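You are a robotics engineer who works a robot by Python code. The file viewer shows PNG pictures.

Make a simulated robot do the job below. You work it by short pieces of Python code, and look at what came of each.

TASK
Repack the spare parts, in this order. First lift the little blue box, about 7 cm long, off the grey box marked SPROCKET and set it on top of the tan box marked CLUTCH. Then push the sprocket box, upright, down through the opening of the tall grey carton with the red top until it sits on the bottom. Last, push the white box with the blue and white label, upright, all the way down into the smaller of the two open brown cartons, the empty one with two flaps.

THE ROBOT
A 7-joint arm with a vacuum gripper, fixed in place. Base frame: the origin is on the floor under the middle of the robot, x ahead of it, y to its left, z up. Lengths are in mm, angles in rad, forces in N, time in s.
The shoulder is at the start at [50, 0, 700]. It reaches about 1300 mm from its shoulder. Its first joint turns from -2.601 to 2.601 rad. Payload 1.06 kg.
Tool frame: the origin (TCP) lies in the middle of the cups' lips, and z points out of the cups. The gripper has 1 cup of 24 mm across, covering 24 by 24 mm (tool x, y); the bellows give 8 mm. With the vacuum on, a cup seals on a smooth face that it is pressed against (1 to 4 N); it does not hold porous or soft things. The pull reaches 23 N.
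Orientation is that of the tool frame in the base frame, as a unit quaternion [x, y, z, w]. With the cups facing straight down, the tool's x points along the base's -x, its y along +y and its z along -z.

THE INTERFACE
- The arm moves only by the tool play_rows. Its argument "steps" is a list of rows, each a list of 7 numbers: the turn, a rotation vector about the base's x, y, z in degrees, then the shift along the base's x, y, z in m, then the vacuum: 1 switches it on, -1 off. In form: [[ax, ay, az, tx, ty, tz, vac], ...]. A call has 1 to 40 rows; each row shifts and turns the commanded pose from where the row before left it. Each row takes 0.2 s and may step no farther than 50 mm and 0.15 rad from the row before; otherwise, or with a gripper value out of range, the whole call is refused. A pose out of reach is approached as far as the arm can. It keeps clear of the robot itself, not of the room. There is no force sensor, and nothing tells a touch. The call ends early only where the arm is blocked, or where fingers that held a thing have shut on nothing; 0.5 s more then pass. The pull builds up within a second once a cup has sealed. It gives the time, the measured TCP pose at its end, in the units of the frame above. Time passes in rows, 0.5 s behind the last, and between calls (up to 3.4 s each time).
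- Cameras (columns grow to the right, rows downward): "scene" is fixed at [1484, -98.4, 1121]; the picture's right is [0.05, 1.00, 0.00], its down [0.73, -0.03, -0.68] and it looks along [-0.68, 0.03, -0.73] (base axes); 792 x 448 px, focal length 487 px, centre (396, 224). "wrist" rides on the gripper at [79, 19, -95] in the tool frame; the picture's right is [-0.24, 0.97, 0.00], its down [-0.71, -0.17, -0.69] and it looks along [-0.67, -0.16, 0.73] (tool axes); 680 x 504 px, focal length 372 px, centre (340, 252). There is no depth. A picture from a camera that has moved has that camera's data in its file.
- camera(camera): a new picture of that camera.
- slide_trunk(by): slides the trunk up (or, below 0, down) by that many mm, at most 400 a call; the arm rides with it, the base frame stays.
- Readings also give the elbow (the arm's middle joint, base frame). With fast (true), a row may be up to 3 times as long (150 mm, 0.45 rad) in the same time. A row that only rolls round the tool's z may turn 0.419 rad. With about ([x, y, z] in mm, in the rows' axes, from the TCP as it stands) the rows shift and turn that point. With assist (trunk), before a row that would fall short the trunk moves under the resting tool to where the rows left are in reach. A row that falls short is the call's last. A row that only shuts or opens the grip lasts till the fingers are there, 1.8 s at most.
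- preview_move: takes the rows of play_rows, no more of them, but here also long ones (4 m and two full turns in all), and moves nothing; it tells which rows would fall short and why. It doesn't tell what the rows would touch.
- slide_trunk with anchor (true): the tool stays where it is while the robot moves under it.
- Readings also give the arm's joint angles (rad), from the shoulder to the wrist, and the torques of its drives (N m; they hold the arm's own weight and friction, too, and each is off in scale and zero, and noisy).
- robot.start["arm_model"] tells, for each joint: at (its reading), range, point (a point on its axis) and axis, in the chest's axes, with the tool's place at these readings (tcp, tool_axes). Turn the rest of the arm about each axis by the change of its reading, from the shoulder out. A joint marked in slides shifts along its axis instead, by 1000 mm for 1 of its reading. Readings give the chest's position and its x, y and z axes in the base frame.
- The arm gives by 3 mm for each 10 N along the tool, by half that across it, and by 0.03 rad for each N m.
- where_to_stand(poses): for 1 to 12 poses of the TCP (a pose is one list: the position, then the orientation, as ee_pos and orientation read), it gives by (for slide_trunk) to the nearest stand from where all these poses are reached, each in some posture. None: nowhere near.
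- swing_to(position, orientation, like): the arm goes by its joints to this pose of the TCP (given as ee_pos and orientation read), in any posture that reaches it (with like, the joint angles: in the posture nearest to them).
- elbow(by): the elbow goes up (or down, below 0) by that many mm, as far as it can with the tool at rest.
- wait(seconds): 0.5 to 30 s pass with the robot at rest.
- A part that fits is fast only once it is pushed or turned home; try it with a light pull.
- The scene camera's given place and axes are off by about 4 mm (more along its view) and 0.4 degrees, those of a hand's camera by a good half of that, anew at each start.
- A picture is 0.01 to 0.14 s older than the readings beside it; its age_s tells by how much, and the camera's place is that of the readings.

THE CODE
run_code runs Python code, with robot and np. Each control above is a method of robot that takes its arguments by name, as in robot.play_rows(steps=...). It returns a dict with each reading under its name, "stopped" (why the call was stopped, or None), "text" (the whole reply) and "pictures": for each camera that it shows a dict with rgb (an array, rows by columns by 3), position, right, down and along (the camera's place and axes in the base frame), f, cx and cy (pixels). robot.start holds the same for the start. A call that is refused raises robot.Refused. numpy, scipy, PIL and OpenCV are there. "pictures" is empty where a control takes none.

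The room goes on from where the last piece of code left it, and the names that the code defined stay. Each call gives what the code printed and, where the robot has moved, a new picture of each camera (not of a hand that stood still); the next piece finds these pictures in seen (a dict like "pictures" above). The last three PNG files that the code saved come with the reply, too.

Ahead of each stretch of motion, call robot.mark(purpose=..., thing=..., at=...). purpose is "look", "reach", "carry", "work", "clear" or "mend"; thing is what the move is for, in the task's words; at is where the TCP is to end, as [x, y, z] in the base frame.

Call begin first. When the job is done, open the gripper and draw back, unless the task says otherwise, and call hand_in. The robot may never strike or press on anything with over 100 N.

Request:
begin()

```text
The code runs in /workdir/runs/start0.
t: 0.0
ee_pos: [699.0, -193.2, 376.1]
orientation: [0.0, 1.0, 0.001, 0.0]
joint angles: [0.29, 1.381, 0.106, 0.105, 0.0, -1.381, -0.29]
joint torques: [-0.76, 20.89, -4.64, -5.9, 0.05, -0.12, 0.04]
elbow: [604.9, -167.7, 586.2]
trunk travel left (down, up): [-195.0, 515.0]
chest position: [-0.3, -0.5, 699.9]
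chest axes: [[1.0, -0.0002, 0.0], [0.0002, 1.0, 0.0], [0.0, 0.0, 1.0]]
at 0 s; pictures: scene, wrist
```

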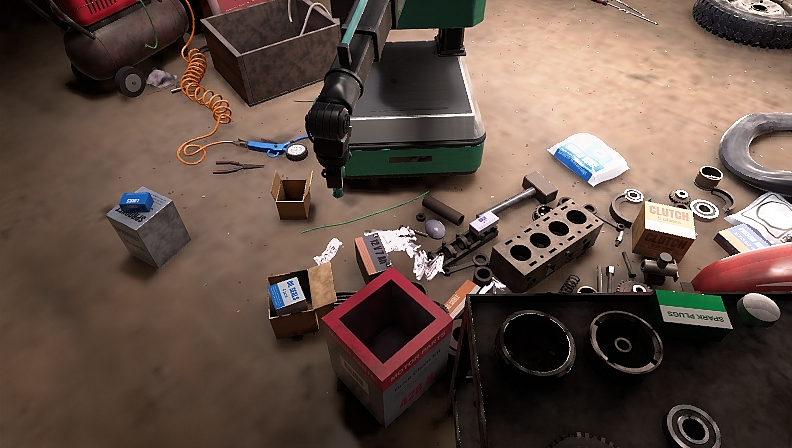

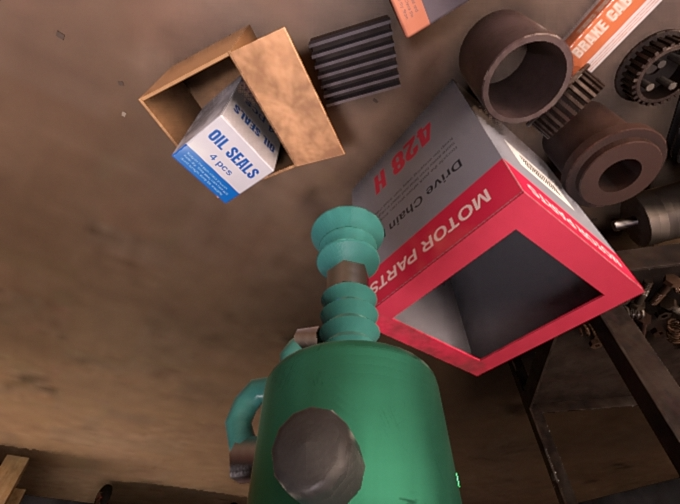

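```python
from PIL import Image
import cv2, os
S=robot.start
print({k:v for k,v in S.items() if k not in('pictures',)})
for n,p in S['pictures'].items():
    print(n,{k:v for k,v in p.items() if k!='rgb'})
sc0=S['pictures']['scene']; wr0=S['pictures']['wrist']
def crop(p,box,s,name):
    im=Image.fromarray(p['rgb'] if isinstance(p,dict) else p).crop(box)
    im=im.resize((im.width*s,im.height*s),Image.BICUBIC); im.save(name)
crop(sc0,(90,170,210,280),8,'a.png')
crop(sc0,(250,155,480,440),4,'b.png')
crop(sc0,(610,180,720,280),8,'c.png')
```

```text
{'stopped': None, 'text': 't: 0.0\nee_pos: [699.0, -193.2, 376.1]\norientation: [0.0, 1.0, 0.001, 0.0]\njoint angles: [0.29, 1.381, 0.106, 0.105, 0.0, -1.381, -0.29]\njoint torques: [-0.76, 20.89, -4.64, -5.9, 0.05, -0.12, 0.04]\nelbow: [604.9, -167.7, 586.2]\ntrunk travel left (down, up): [-195.0, 515.0]\nchest position: [-0.3, -0.5, 699.9]\nchest axes: [[1.0, -0.0002, 0.0], [0.0002, 1.0, 0.0], [0.0, 0.0, 1.0]]', 't': 0.0, 'ee_pos': [699.0, -193.2, 376.1], 'orientation': [0.0, 1.0, 0.001, 0.0], 'joint angles': [0.29, 1.381, 0.106, 0.105, 0.0, -1.381, -0.29], 'joint torques': [-0.76, 20.89, -4.64, -5.9, 0.05, -0.12, 0.04], 'elbow': [604.9, -167.7, 586.2], 'trunk travel left (down, up)': [-195.0, 515.0], 'chest position': [-0.3, -0.5, 699.9], 'chest axes': [[1.0, -0.0002, 0.0], [0.0002, 1.0, 0.0], [0.0, 0.0, 1.0]], 'arm_model': {'at': [0.2899, 1.37986, 0.10664, 0.10437, 0.0, -1.37986, -0.28972], 'range': [[-2.56563, 2.56563], [0.66323, 2.40855], [0.0, 0.31416], [0.0, 0.31416], [-2.86234, 2.86234], [-2.00713, 2.00713], [-3.00197, 3.00197]], 'point': [[50.0, 0.0, -129.9], [50.0, 0.0, 0.1], [489.0, -130.9, -88.5], [605.9, -165.8, -112.1], [605.9, -165.8, -112.1], [700.0, -193.9, -131.0], [700.0, -193.9, -196.0]], 'axis': [[0.0, 0.0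, -1.0], [-0.2858, -0.9583, 0.0], [0.9409, -0.2806, -0.1898], [0.9409, -0.2806, -0.1898], [0.9409, -0.2806, -0.1898], [-0.2858, -0.9583, 0.0], [0.0, 0.0, -1.0]], 'slides': [False, False, True, True, False, False, False], 'tcp': [700.0, -193.9, -324.0], 'tool_axes': [[-1.0, 0.0002, 0.0], [0.0002, 1.0, 0.0], [0.0, 0.0, -1.0]]}}
scene {'position': array([1484. ,  -98.4, 1121. ]), 'right': array([0.0467, 0.9989, 0.    ]), 'down': array([ 0.7339, -0.0343, -0.6784]), 'along': array([-0.6776,  0.0317, -0.7347]), 'f': 487.4, 'cx': 396.0, 'cy': 224.0, 'age_s': 0.096}
wrist {'position': array([ 622.1, -174.5,  472.3]), 'right': array([ 2.360e-01,  9.718e-01, -1.000e-04]), 'down': array([ 0.708 , -0.1719,  0.6849]), 'along': array([ 0.6656, -0.1616, -0.7286]), 'f': 372.2, 'cx': 340.0, 'cy': 252.0, 'age_s': 0.051}
at 0 s; pictures: a.png, b.png, c.png
```

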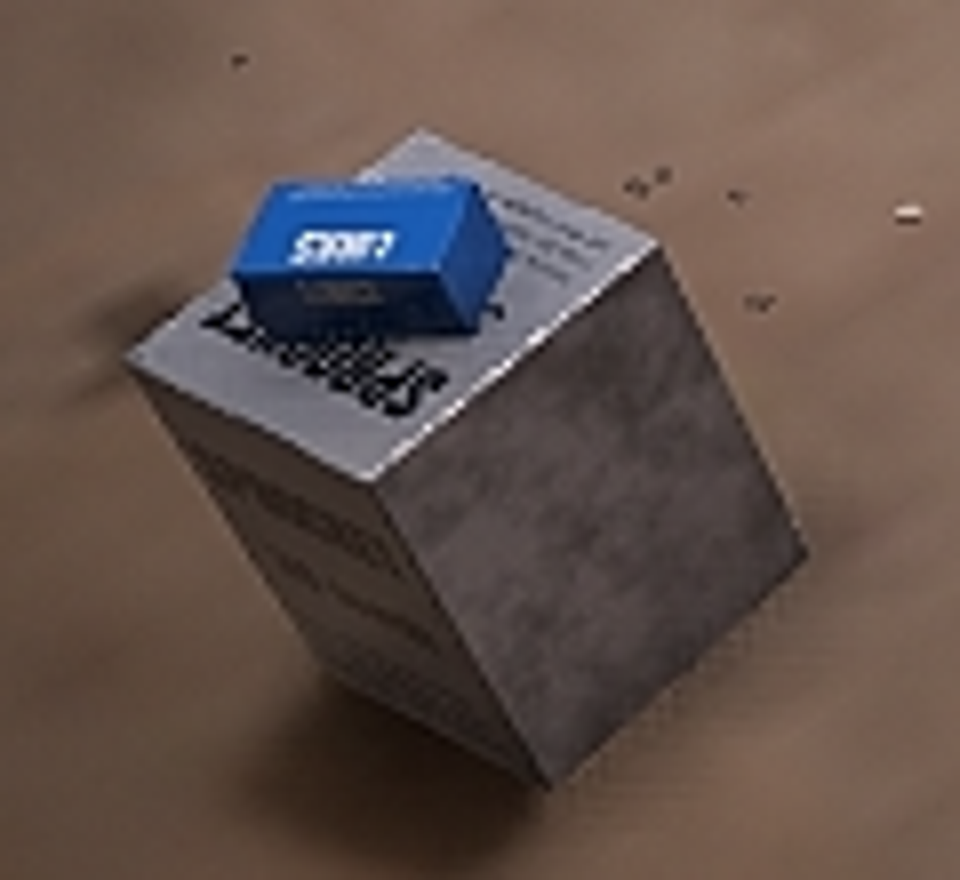

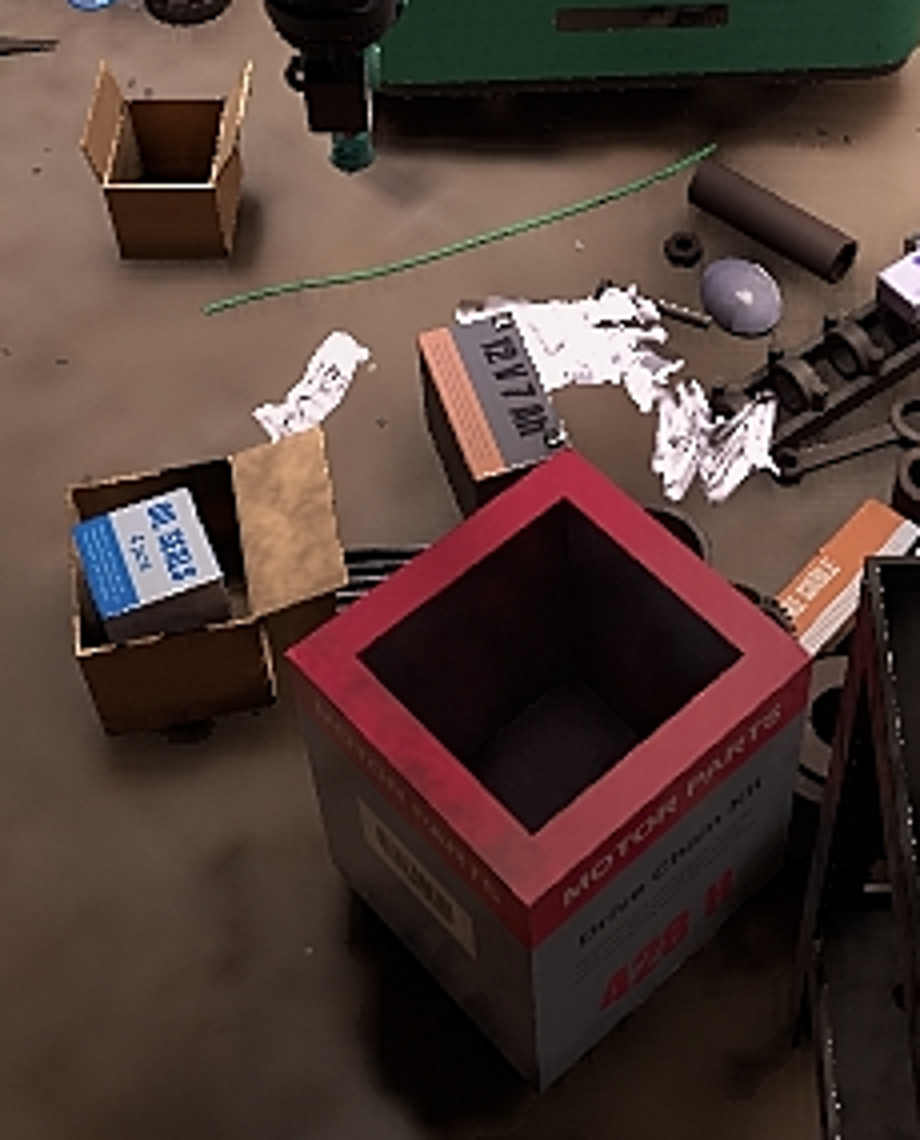

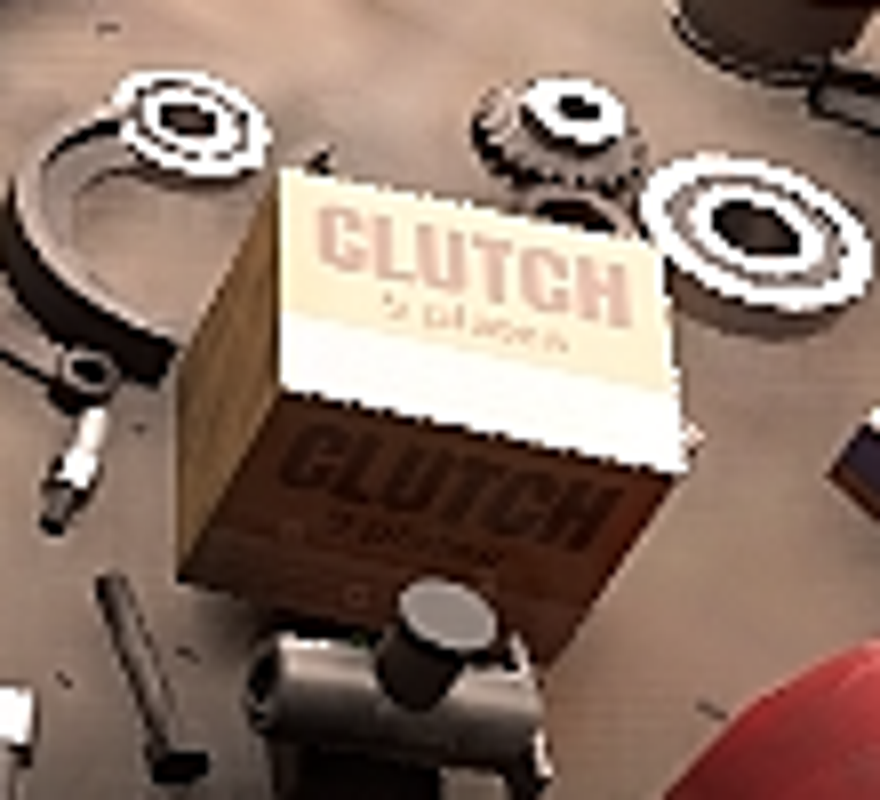

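```python
from scipy.spatial.transform import Rotation as R
from scipy.optimize import least_squares
np.set_printoptions(precision=2,suppress=True)
def ray(p,u,v):
    d=np.array(p['along'])+np.array(p['right'])*(u-p['cx'])/p['f']+np.array(p['down'])*(v-p['cy'])/p['f']
    return np.array(p['position'],float),d/np.linalg.norm(d)
def onz(p,u,v,z):
    o,d=ray(p,u,v); return o+d*(z-o[2])/d[2]
def proj(p,X):
    X=np.atleast_2d(X)-np.array(p['position'])
    a=X@np.array(p['along'])
    return np.stack([p['cx']+p['f']*(X@np.array(p['right']))/a,p['cy']+p['f']*(X@np.array(p['down']))/a],1)
def tri(obs):
    A=np.zeros((3,3));b=np.zeros(3)
    for p,u,v in obs:
        o,d=ray(p,u,v);M=np.eye(3)-np.outer(d,d);A+=M;b+=M@o
    X=np.linalg.solve(A,b)
    return X,[ (proj(p,X)[0]-[u,v]) for p,u,v in obs]
def corner(par,sx,sy,top):
    cx,cy,yaw,L,W,H=par[:6]
    z0=par[6] if len(par)>6 else 0
    c,s=np.cos(yaw),np.sin(yaw)
    return np.array([cx+c*sx*L/2-s*sy*W/2,cy+s*sx*L/2+c*sy*W/2,z0+H*top])
def fitbox(obs,x0,z0=0):
    def f(x):
        return np.concatenate([proj(p,corner(list(x)+[z0],*c))[0]-np.array(uv) for p,c,uv in obs])
    r=least_squares(f,x0); return r.x,r.fun
A=lambda u,v:(90+u/8,170+v/8)
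# sprocket
for n,uv in dict(near=A(548,792),right=A(808,552)).items(): print(n,onz(sc0,*uv,0))
obs=[(sc0,(1,1,1),A(370,481)),(sc0,(-1,1,1),A(660,243)),(sc0,(-1,-1,1),A(420,128)),(sc0,(1,-1,1),A(124,356)),(sc0,(1,1,0),A(548,792)),(sc0,(-1,1,0),A(808,552)),(sc0,(1,-1,0),A(320,668))]
spr,res=fitbox(obs,[500,-800,0,130,130,150]);print('spr',spr,np.degrees(spr[2]),res)
obs=[(sc0,(1,1,1),A(432,272)),(sc0,(-1,1,1),A(474,180)),(sc0,(-1,-1,1),A(274,184)),(sc0,(1,-1,1),A(230,274)),(sc0,(1,1,0),A(470,337)),(sc0,(-1,1,0),A(512,245)),(sc0,(1,-1,0),A(270,338))]
blu,res=fitbox(obs,[500,-800,0,40,70,30],spr[5]);print('blue',blu,np.degrees(blu[2]),res)
C=lambda u,v:(610+u/8,180+v/8)
obs=[(sc0,(1,1,1),C(685,472)),(sc0,(-1,1,1),C(662,243)),(sc0,(-1,-1,1),C(280,170)),(sc0,(1,-1,1),C(282,388)),(sc0,(1,-1,0),C(180,578)),(sc0,(-1,-1,0),C(178,365))]
clu,res=fitbox(obs,[500,700,0,100,150,100]);print('clutch',clu,np.degrees(clu[2]),res)
B=lambda u,v:(250+u/4,155+v/4)
obs=[(sc0,(1,1,1),B(812,657)),(sc0,(-1,1,1),B(567,447)),(sc0,(-1,-1,1),B(286,655)),(sc0,(1,-1,1),B(530,908)),(sc0,(1,-1,0),B(540,1092))]
red,res=fitbox(obs,[900,-100,0.7,200,200,280]);print('red',red,np.degrees(red[2]),res)
crop(wr0,(120,10,360,220),4,'a.png')
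crop(wr0,(340,60,660,390),3,'b.png')
crop(sc0,(260,160,330,230),12,'c.png')
```

```text
near [ 594.61 -742.61    0.  ]
right [ 483.06 -676.26    0.  ]
spr [ 507.97 -759.73   -0.55  128.11  118.38  166.49] -31.30706053607136 [-0.18 -0.03  0.13 -0.22  0.07  0.29 -0.16  0.06  0.17 -0.3   0.05  0.25
 -0.06 -0.04]
blue [ 505.16 -762.38   -0.02   43.8    67.79   31.79] -1.3334544613142119 [ 0.22 -0.2   0.19  0.01  0.24 -0.09 -0.06 -0.03 -0.11 -0.06 -0.32  0.16
 -0.18  0.23]
clutch [566.84 726.92  -0.36 114.4  130.33 106.44] -20.763149971388962 [ 0.19  0.13 -0.33  0.47 -0.04 -0.19  0.48 -0.25 -0.26  0.08 -0.08 -0.26]
red [938.01 -90.8    0.71 189.83 199.85 236.76] 40.6211945685957 [ 0.33  0.04 -0.25  0.07  0.11  0.08  0.07 -0.18 -0.31  0.01]
at 0 s; pictures: a.png, b.png, c.png
```

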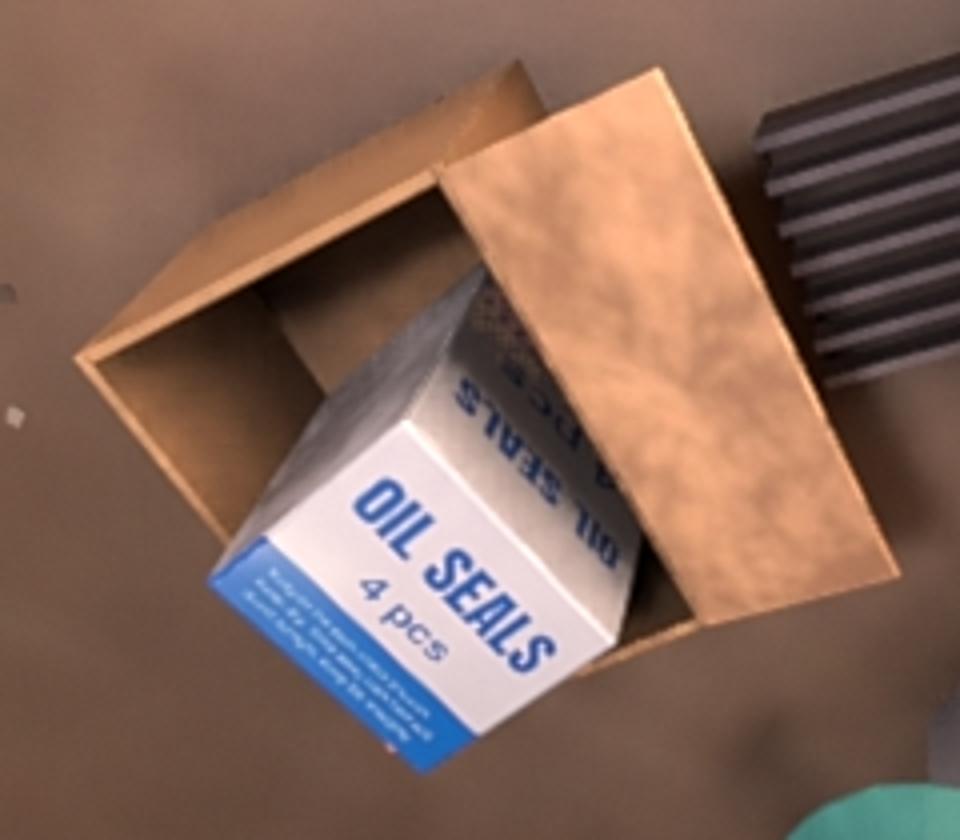

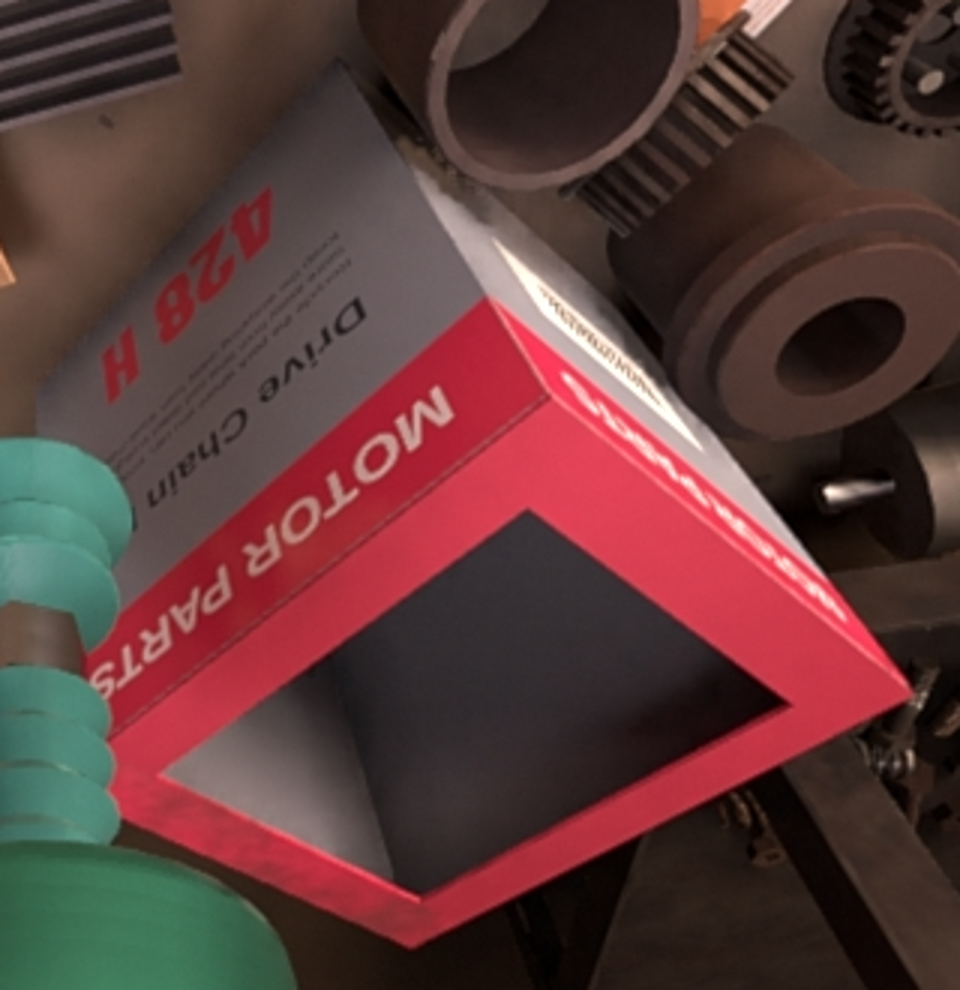

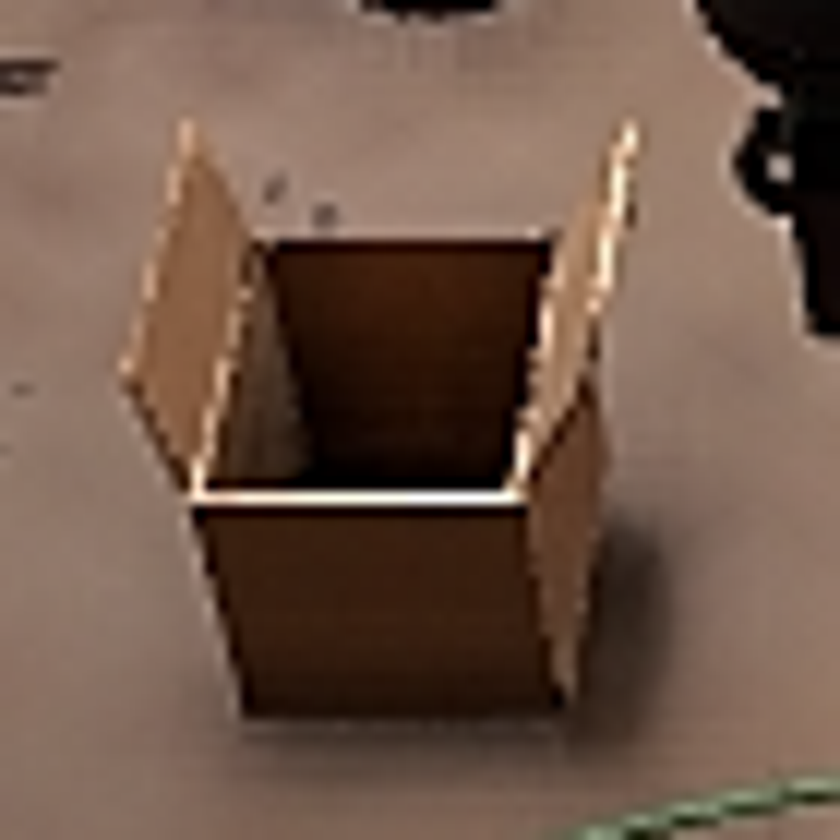

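```python
Wa=lambda u,v:(120+u/4,10+v/4)
Wb=lambda u,v:(340+u/3,60+v/3)
for n,(s,w) in dict(o_near=((567,447),(548,398)),o_left=((812,657),(912,692)),o_far=((530,908),(415,948)),
   i_near=((567,496),(527,508)),i_left=((744,654),(793,705)),i_far=((533,836),(420,900)),i_right=((356,655),(160,776))).items():
    print(n,tri([(sc0,*B(*s)),(wr0,*Wb(*w))]))
for n,(s,w) in dict(a=((187,488),(406,420)),b=((224,576),(614,643)),c=((103,620),(424,773)),d=((71,526),(209,581)),
   c1=((68,487),(75,357)),c2=((232,457),(438,170)),f1=((322,429),(660,68)),f2=((347,581),(900,574)),c3=((253,620),(703,625))).items():
    print(n,tri([(sc0,*B(*s)),(wr0,*Wa(*w))]))
D=lambda u,v:(260+u/12,160+v/12)
obs=[(sc0,(1,1,1),D(525,500)),(sc0,(-1,1,1),D(560,238)),(sc0,(-1,-1,1),D(255,238)),(sc0,(1,-1,1),D(190,500)),(sc0,(1,-1,0),D(243,718)),(sc0,(1,1,0),D(567,718))]
sm,res=fitbox(obs,[400,-400,0,90,90,100]);print('small',sm,np.degrees(sm[2]),res)
crop(sc0,(260,255,345,345),11,'c.png')
```

```text
o_near (array([805.68, -78.22, 242.06]), [array([-0.83,  0.33]), array([ 3.05, -0.71])])
o_left (array([949.15,  43.4 , 241.78]), [array([-0.86,  0.55]), array([ 2.91, -0.21])])
o_far (array([1078.04, -106.9 ,  241.6 ]), [array([-1.03,  0.22]), array([ 1.71, -0.23])])
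i_near (array([840.6 , -80.21, 242.82]), [array([-1.1,  0.4]), array([ 3.58, -0.71])])
i_left (array([946.07,   8.02, 242.51]), [array([-0.95,  0.51]), array([ 2.9 , -0.25])])
i_far (array([1041.24, -104.82,  240.87]), [array([-1.2 ,  0.26]), array([ 2.16, -0.29])])
i_right (array([ 935.82, -193.09,  242.06]), [array([-0.76,  0.02]), array([ 1.57, -0.36])])
a (array([ 737.81, -315.51,  128.62]), [array([-0.67, -0.19]), array([ 1.92, -0.34])])
b (array([ 805.38, -288.02,  128.95]), [array([-1.12, -0.21]), array([ 2.61, -0.61])])
c (array([ 832.79, -356.63,  127.83]), [array([-0.62, -0.19]), array([ 1.42, -0.31])])
d (array([ 764.24, -383.63,  129.  ]), [array([-0.32, -0.13]), array([ 0.93, -0.14])])
c1 (array([ 713.11, -398.32,  102.19]), [array([-0.67, -0.32]), array([ 2.16, -0.21])])
c2 (array([ 695.01, -293.61,  103.1 ]), [array([-0.54, -0.11]), array([ 1.63, -0.28])])
f1 (array([ 685.25, -234.85,  116.57]), [array([-0.87, -0.06]), array([ 2.69, -0.69])])
f2 (array([ 807.86, -212.89,  121.06]), [array([-0.56,  0.01]), array([ 1.34, -0.35])])
c3 (array([ 820.33, -271.92,  101.83]), [array([-0.73, -0.08]), array([ 1.6 , -0.38])])
small [ 367.85 -369.52   -0.04   98.45   83.44   80.39] -2.1965043161857922 [-0.29 -0.07  0.53 -0.07 -0.39  0.08  0.1   0.09  0.29  0.07 -0.23 -0.09]
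at 0 s; pictures: c.png
```

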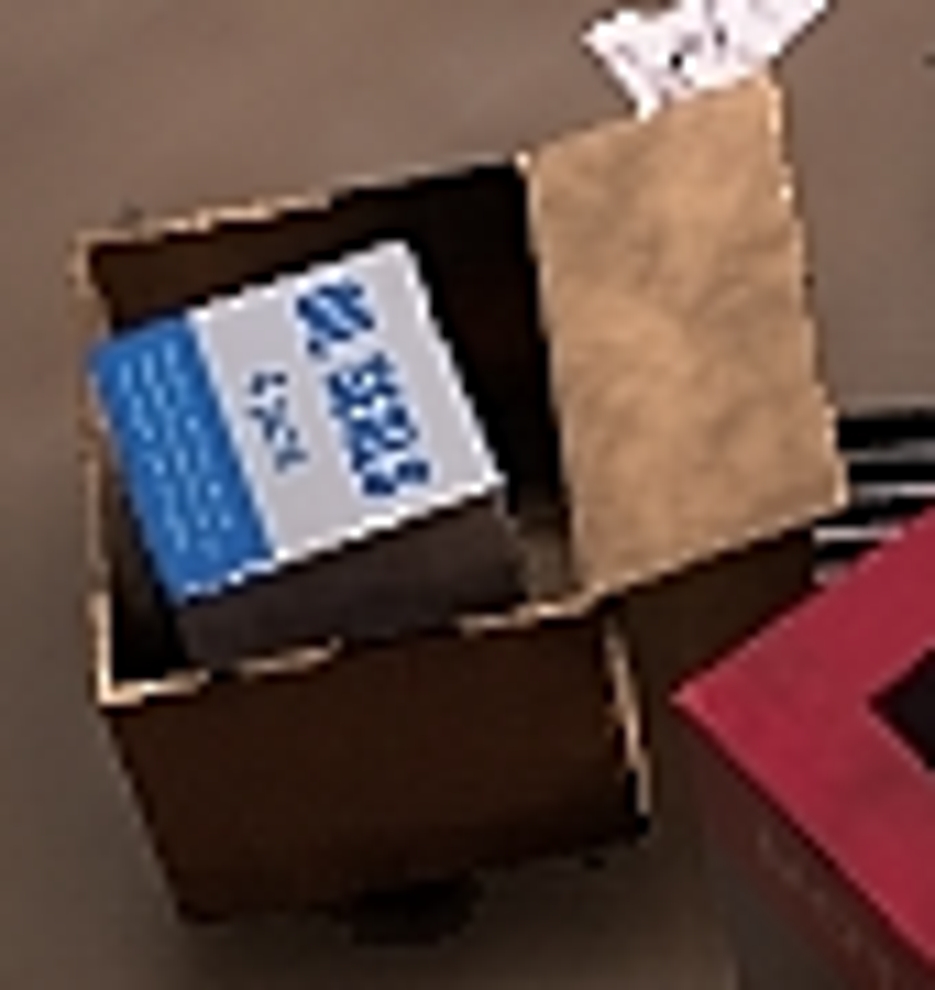

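```python
views={'w0':dict(wr0,ee=np.array(S['ee_pos']),q=np.array(S['orientation']),j=S['joint angles'])}
cmd=dict(p=np.array(S['ee_pos'],float),psi=0.0)
log=[]
def spline(pts,rad):
    pts=[np.array(p,float) for p in pts]; out=[pts[0]]
    for i in range(1,len(pts)-1):
        a,b,c=pts[i-1],pts[i],pts[i+1]
        r=rad[i-1] if hasattr(rad,'__len__') else rad
        la=np.linalg.norm(a-b); lc=np.linalg.norm(c-b)
        ra=min(r,la*(0.75 if i==1 else 0.5)); rc=min(r,lc*(0.75 if i==len(pts)-2 else 0.5))
        p0=b+(a-b)/la*ra; p2=b+(c-b)/lc*rc
        for t in np.linspace(0,1,25): out.append((1-t)**2*p0+2*t*(1-t)*b+t*t*p2)
    out.append(pts[-1]); return np.array(out)
def plan(pts,psi=None,vac=-1,vmax=48,acc=16,dec=None,rad=80,start=None):
    st=start or cmd
    dec=dec or acc
    P=spline([st['p']]+list(pts),rad)
    s=np.r_[0,np.cumsum(np.linalg.norm(np.diff(P,axis=0),axis=1))]; L=s[-1]
    dpsi=0 if psi is None else psi-st['psi']
    n=1
    while True:
        k=np.arange(n); v=np.minimum(vmax,np.minimum(acc*(k+0.6),dec*(n-k-0.4)))
        if v.sum()>=L and abs(dpsi)*v.max()/v.sum()<=8.3: break
        n+=1
    fr=np.r_[0,np.cumsum(v)]/v.sum()
    Q=np.stack([np.interp(fr*L,s,P[:,i]) for i in range(3)],1)
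    return [[0,0,float(dpsi*(fr[i+1]-fr[i]))]+[float(x) for x in (Q[i+1]-Q[i])/1000]+[vac] for i in range(n)]
def play(rows,name=None,**kw):
    r=robot.play_rows(steps=rows,**kw)
    a=np.array(rows); cmd['p']=cmd['p']+a[:,3:6].sum(0)*1000; cmd['psi']+=a[:,2].sum()
    log.append((dict(cmd),{k:v for k,v in r.items() if k!='pictures'}))
    rv=(R.from_quat(r['orientation'])*R.from_quat([0,1,0,0]).inv()).as_euler('ZYX',degrees=True)
    print(len(rows),'rows; t',r['t'],'stopped',r['stopped'],'cmd',cmd['p'],round(cmd['psi'],2),'meas',r['ee_pos'],rv,'\n  j',r['joint angles'],'tq',r['joint torques'],'chest',r['chest position'])
    if name:
        pics=r['pictures']
        w=pics['wrist'] if 'wrist' in pics else robot.camera(camera='wrist')['pictures']['wrist']
        views[name]=dict(w,ee=np.array(r['ee_pos']),q=np.array(r['orientation']),j=r['joint angles'])
    return r
rows=plan([[520,-720,335],[505,-762,270]],rad=120)
print(robot.preview_move(steps=rows)['text'])
robot.mark(purpose='reach',thing='little blue box',at=[505,-762,198])
r=play(rows,'w1')
print(r['text'], r['pictures'].keys())
```

```text
every row is in reach
16 rows; t 3.7 stopped None cmd [ 505. -762.  270.] 0.0 meas [505.4, -764.3, 271.0] [0.   0.   0.11] 
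  j [1.033, 1.311, 0.222, 0.22, 0.0, -1.311, -1.033] tq [-0.87, 27.31, -7.04, -8.06, -0.01, -0.06, 0.04] chest [-0.3, -0.6, 699.9]
t: 3.7
ee_pos: [505.4, -764.3, 271.0]
orientation: [0.0, 1.0, 0.001, 0.0]
joint angles: [1.033, 1.311, 0.222, 0.22, 0.0, -1.311, -1.033]
joint torques: [-0.87, 27.31, -7.04, -8.06, -0.01, -0.06, 0.04]
elbow: [454.2, -681.9, 490.4]
joints allow a turn about the tool's z of: [4.014, -1.92]
trunk travel left (down, up): [-195.0, 515.0]
chest position: [-0.3, -0.6, 699.9]
chest axes: [[1.0, 0.0, 0.0], [0.0, 1.0, 0.0001], [0.0, -0.0001, 1.0]] dict_keys([])
at 4 s; pictures: scene, wrist
```

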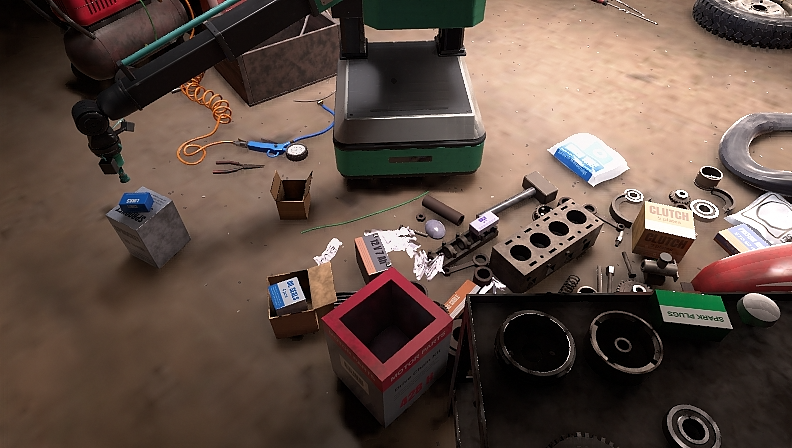

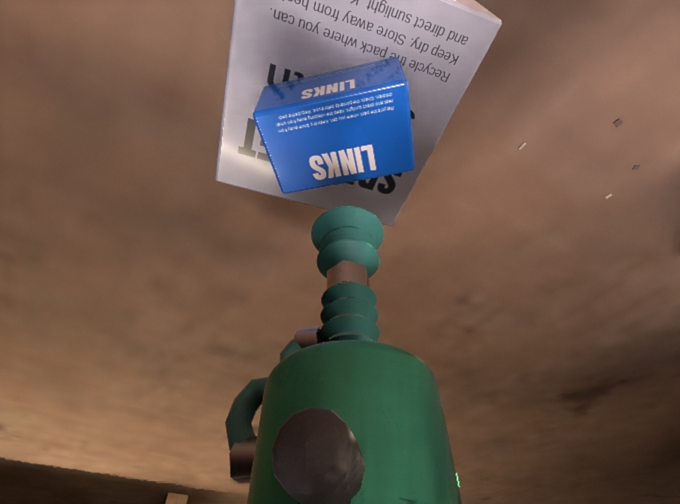

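```python
w1=views['w1']; print({k:v for k,v in w1.items() if k!='rgb'})
for n,(s,w) in dict(b1=((432,272),(414,170)),b2=((474,180),(408,82)),b3=((274,184),(253,113)),b4=((230,274),(283,193)),
   s1=((370,481),(392,227)),s2=((660,243),(502,21)),s4=((124,356),(216,180))).items():
    print(n,tri([(sc0,*A(*s)),(w1,*w)]))
# averaged scene picture (arm is out of the way)
def avg(cam,n=4):
    ps=[robot.camera(camera=cam)['pictures'][cam] for i in range(n)]
    print('noise',np.std(ps[0]['rgb'].astype(float)-ps[1]['rgb'])/1.414,[p['position'] for p in ps])
    return dict(ps[0],rgb=np.round(np.mean([p['rgb'] for p in ps],0)).astype(np.uint8))
sc1=avg('scene',2)
crop(w1,(200,0,520,240),3,'a.png')
crop(sc1,(60,85,200,225),7,'b.png')
crop(sc1,(260,160,330,230),12,'c.png')
print(proj(sc1,w1['ee']),proj(w1,w1['ee']))
```

```text
{'position': array([ 427.1, -743.8,  365.3]), 'right': array([0.24, 0.97, 0.  ]), 'down': array([ 0.71, -0.17,  0.68]), 'along': array([ 0.67, -0.16, -0.73]), 'f': 372.2, 'cx': 340.0, 'cy': 252.0, 'age_s': 0.031, 'ee': array([ 505.4, -764.3,  271. ]), 'q': array([0., 1., 0., 0.]), 'j': [1.033, 1.311, 0.222, 0.22, 0.0, -1.311, -1.033]}
b1 (array([ 530.82, -729.44,  200.1 ]), [array([-0.54,  0.11]), array([ 2.1 , -1.66])])
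b2 (array([ 487.28, -727.79,  200.88]), [array([-0.44,  0.13]), array([ 2.07, -1.9 ])])
b3 (array([ 484.54, -796.67,  200.02]), [array([-0.61, -0.02]), array([ 2.47, -1.99])])
b4 (array([ 528.02, -797.46,  200.21]), [array([-0.84, -0.07]), array([ 2.91, -2.23])])
s1 (array([ 593.16, -745.06,  165.81]), [array([-1.05,  0.09]), array([ 2.85, -2.15])])
s2 (array([ 483.53, -678.35,  164.3 ]), [array([-0.46,  0.26]), array([ 2.6 , -2.45])])
s4 (array([ 530.42, -846.13,  165.83]), [array([-0.81, -0.14]), array([ 2.53, -1.78])])
noise 0.7552551473358043 [array([1484. ,  -98.4, 1121. ]), array([1484. ,  -98.4, 1121. ])]
[[122.43 178.31]] [[335.35 235.38]]
at 4 s; pictures: a.png, b.png, c.png
```

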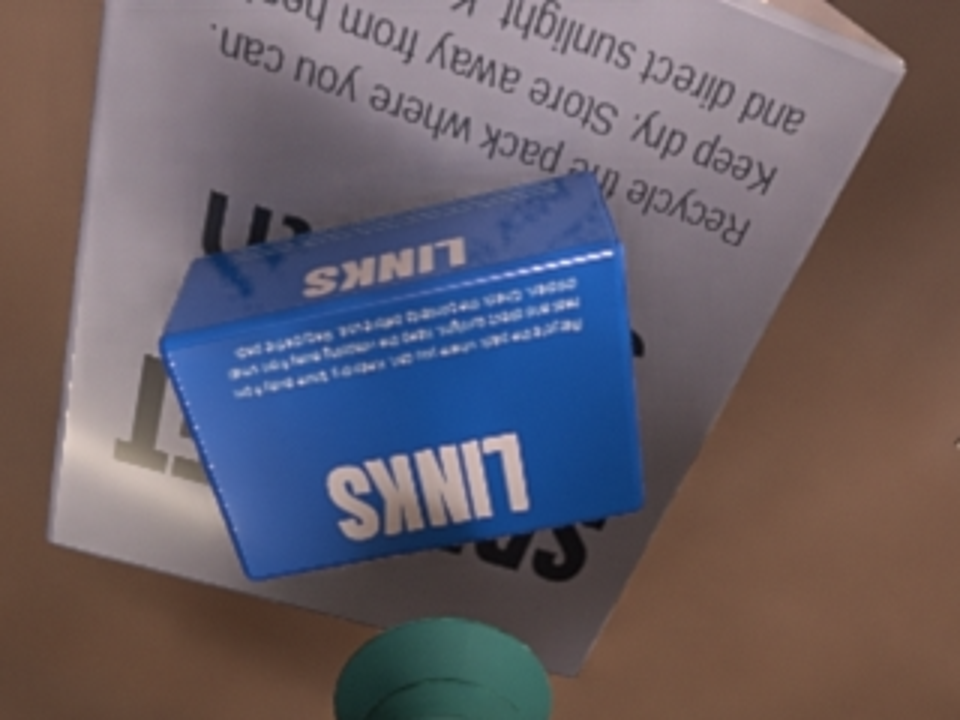

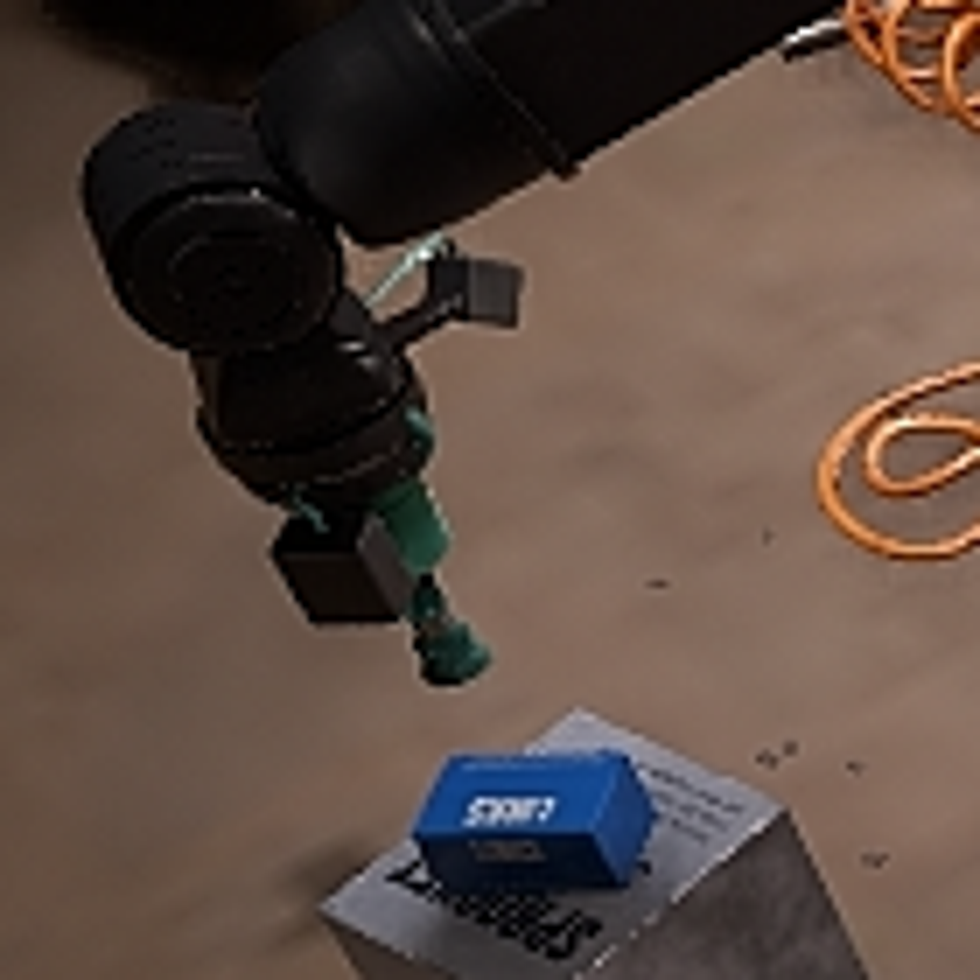

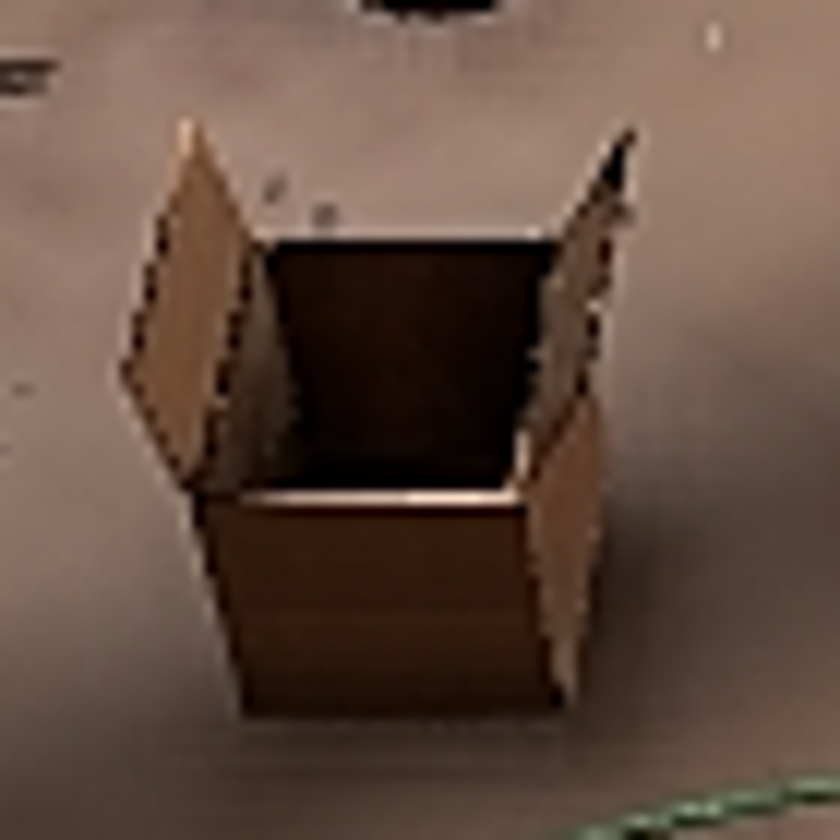

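```python
crop(w1,(290,190,410,350),6,'a.png')
crop(wr0,(290,190,410,350),6,'b.png')
crop(wr0,(210,310,480,504),4,'c.png')
for i in range(3):
    r=robot.camera(camera='wrist'); p=r['pictures']['wrist']
    print(p['position'],[list(p[k]) for k in('right','down','along')], r.get('ee_pos'))
print(r['text'])
```

```text
[ 427.1 -743.8  365.3] [[np.float64(0.2355), np.float64(0.9719), np.float64(0.0007)], [np.float64(0.7085), np.float64(-0.1721), np.float64(0.6845)], [np.float64(0.6653), np.float64(-0.1608), np.float64(-0.7291)]] None
[ 427.1 -743.8  365.3] [[np.float64(0.2355), np.float64(0.9719), np.float64(0.0007)], [np.float64(0.7085), np.float64(-0.1721), np.float64(0.6845)], [np.float64(0.6653), np.float64(-0.1608), np.float64(-0.7291)]] None
[ 427.1 -743.8  365.3] [[np.float64(0.2355), np.float64(0.9719), np.float64(0.0007)], [np.float64(0.7085), np.float64(-0.1721), np.float64(0.6845)], [np.float64(0.6653), np.float64(-0.1608), np.float64(-0.7291)]] None
taken
at 4 s; pictures: a.png, b.png, c.png
```

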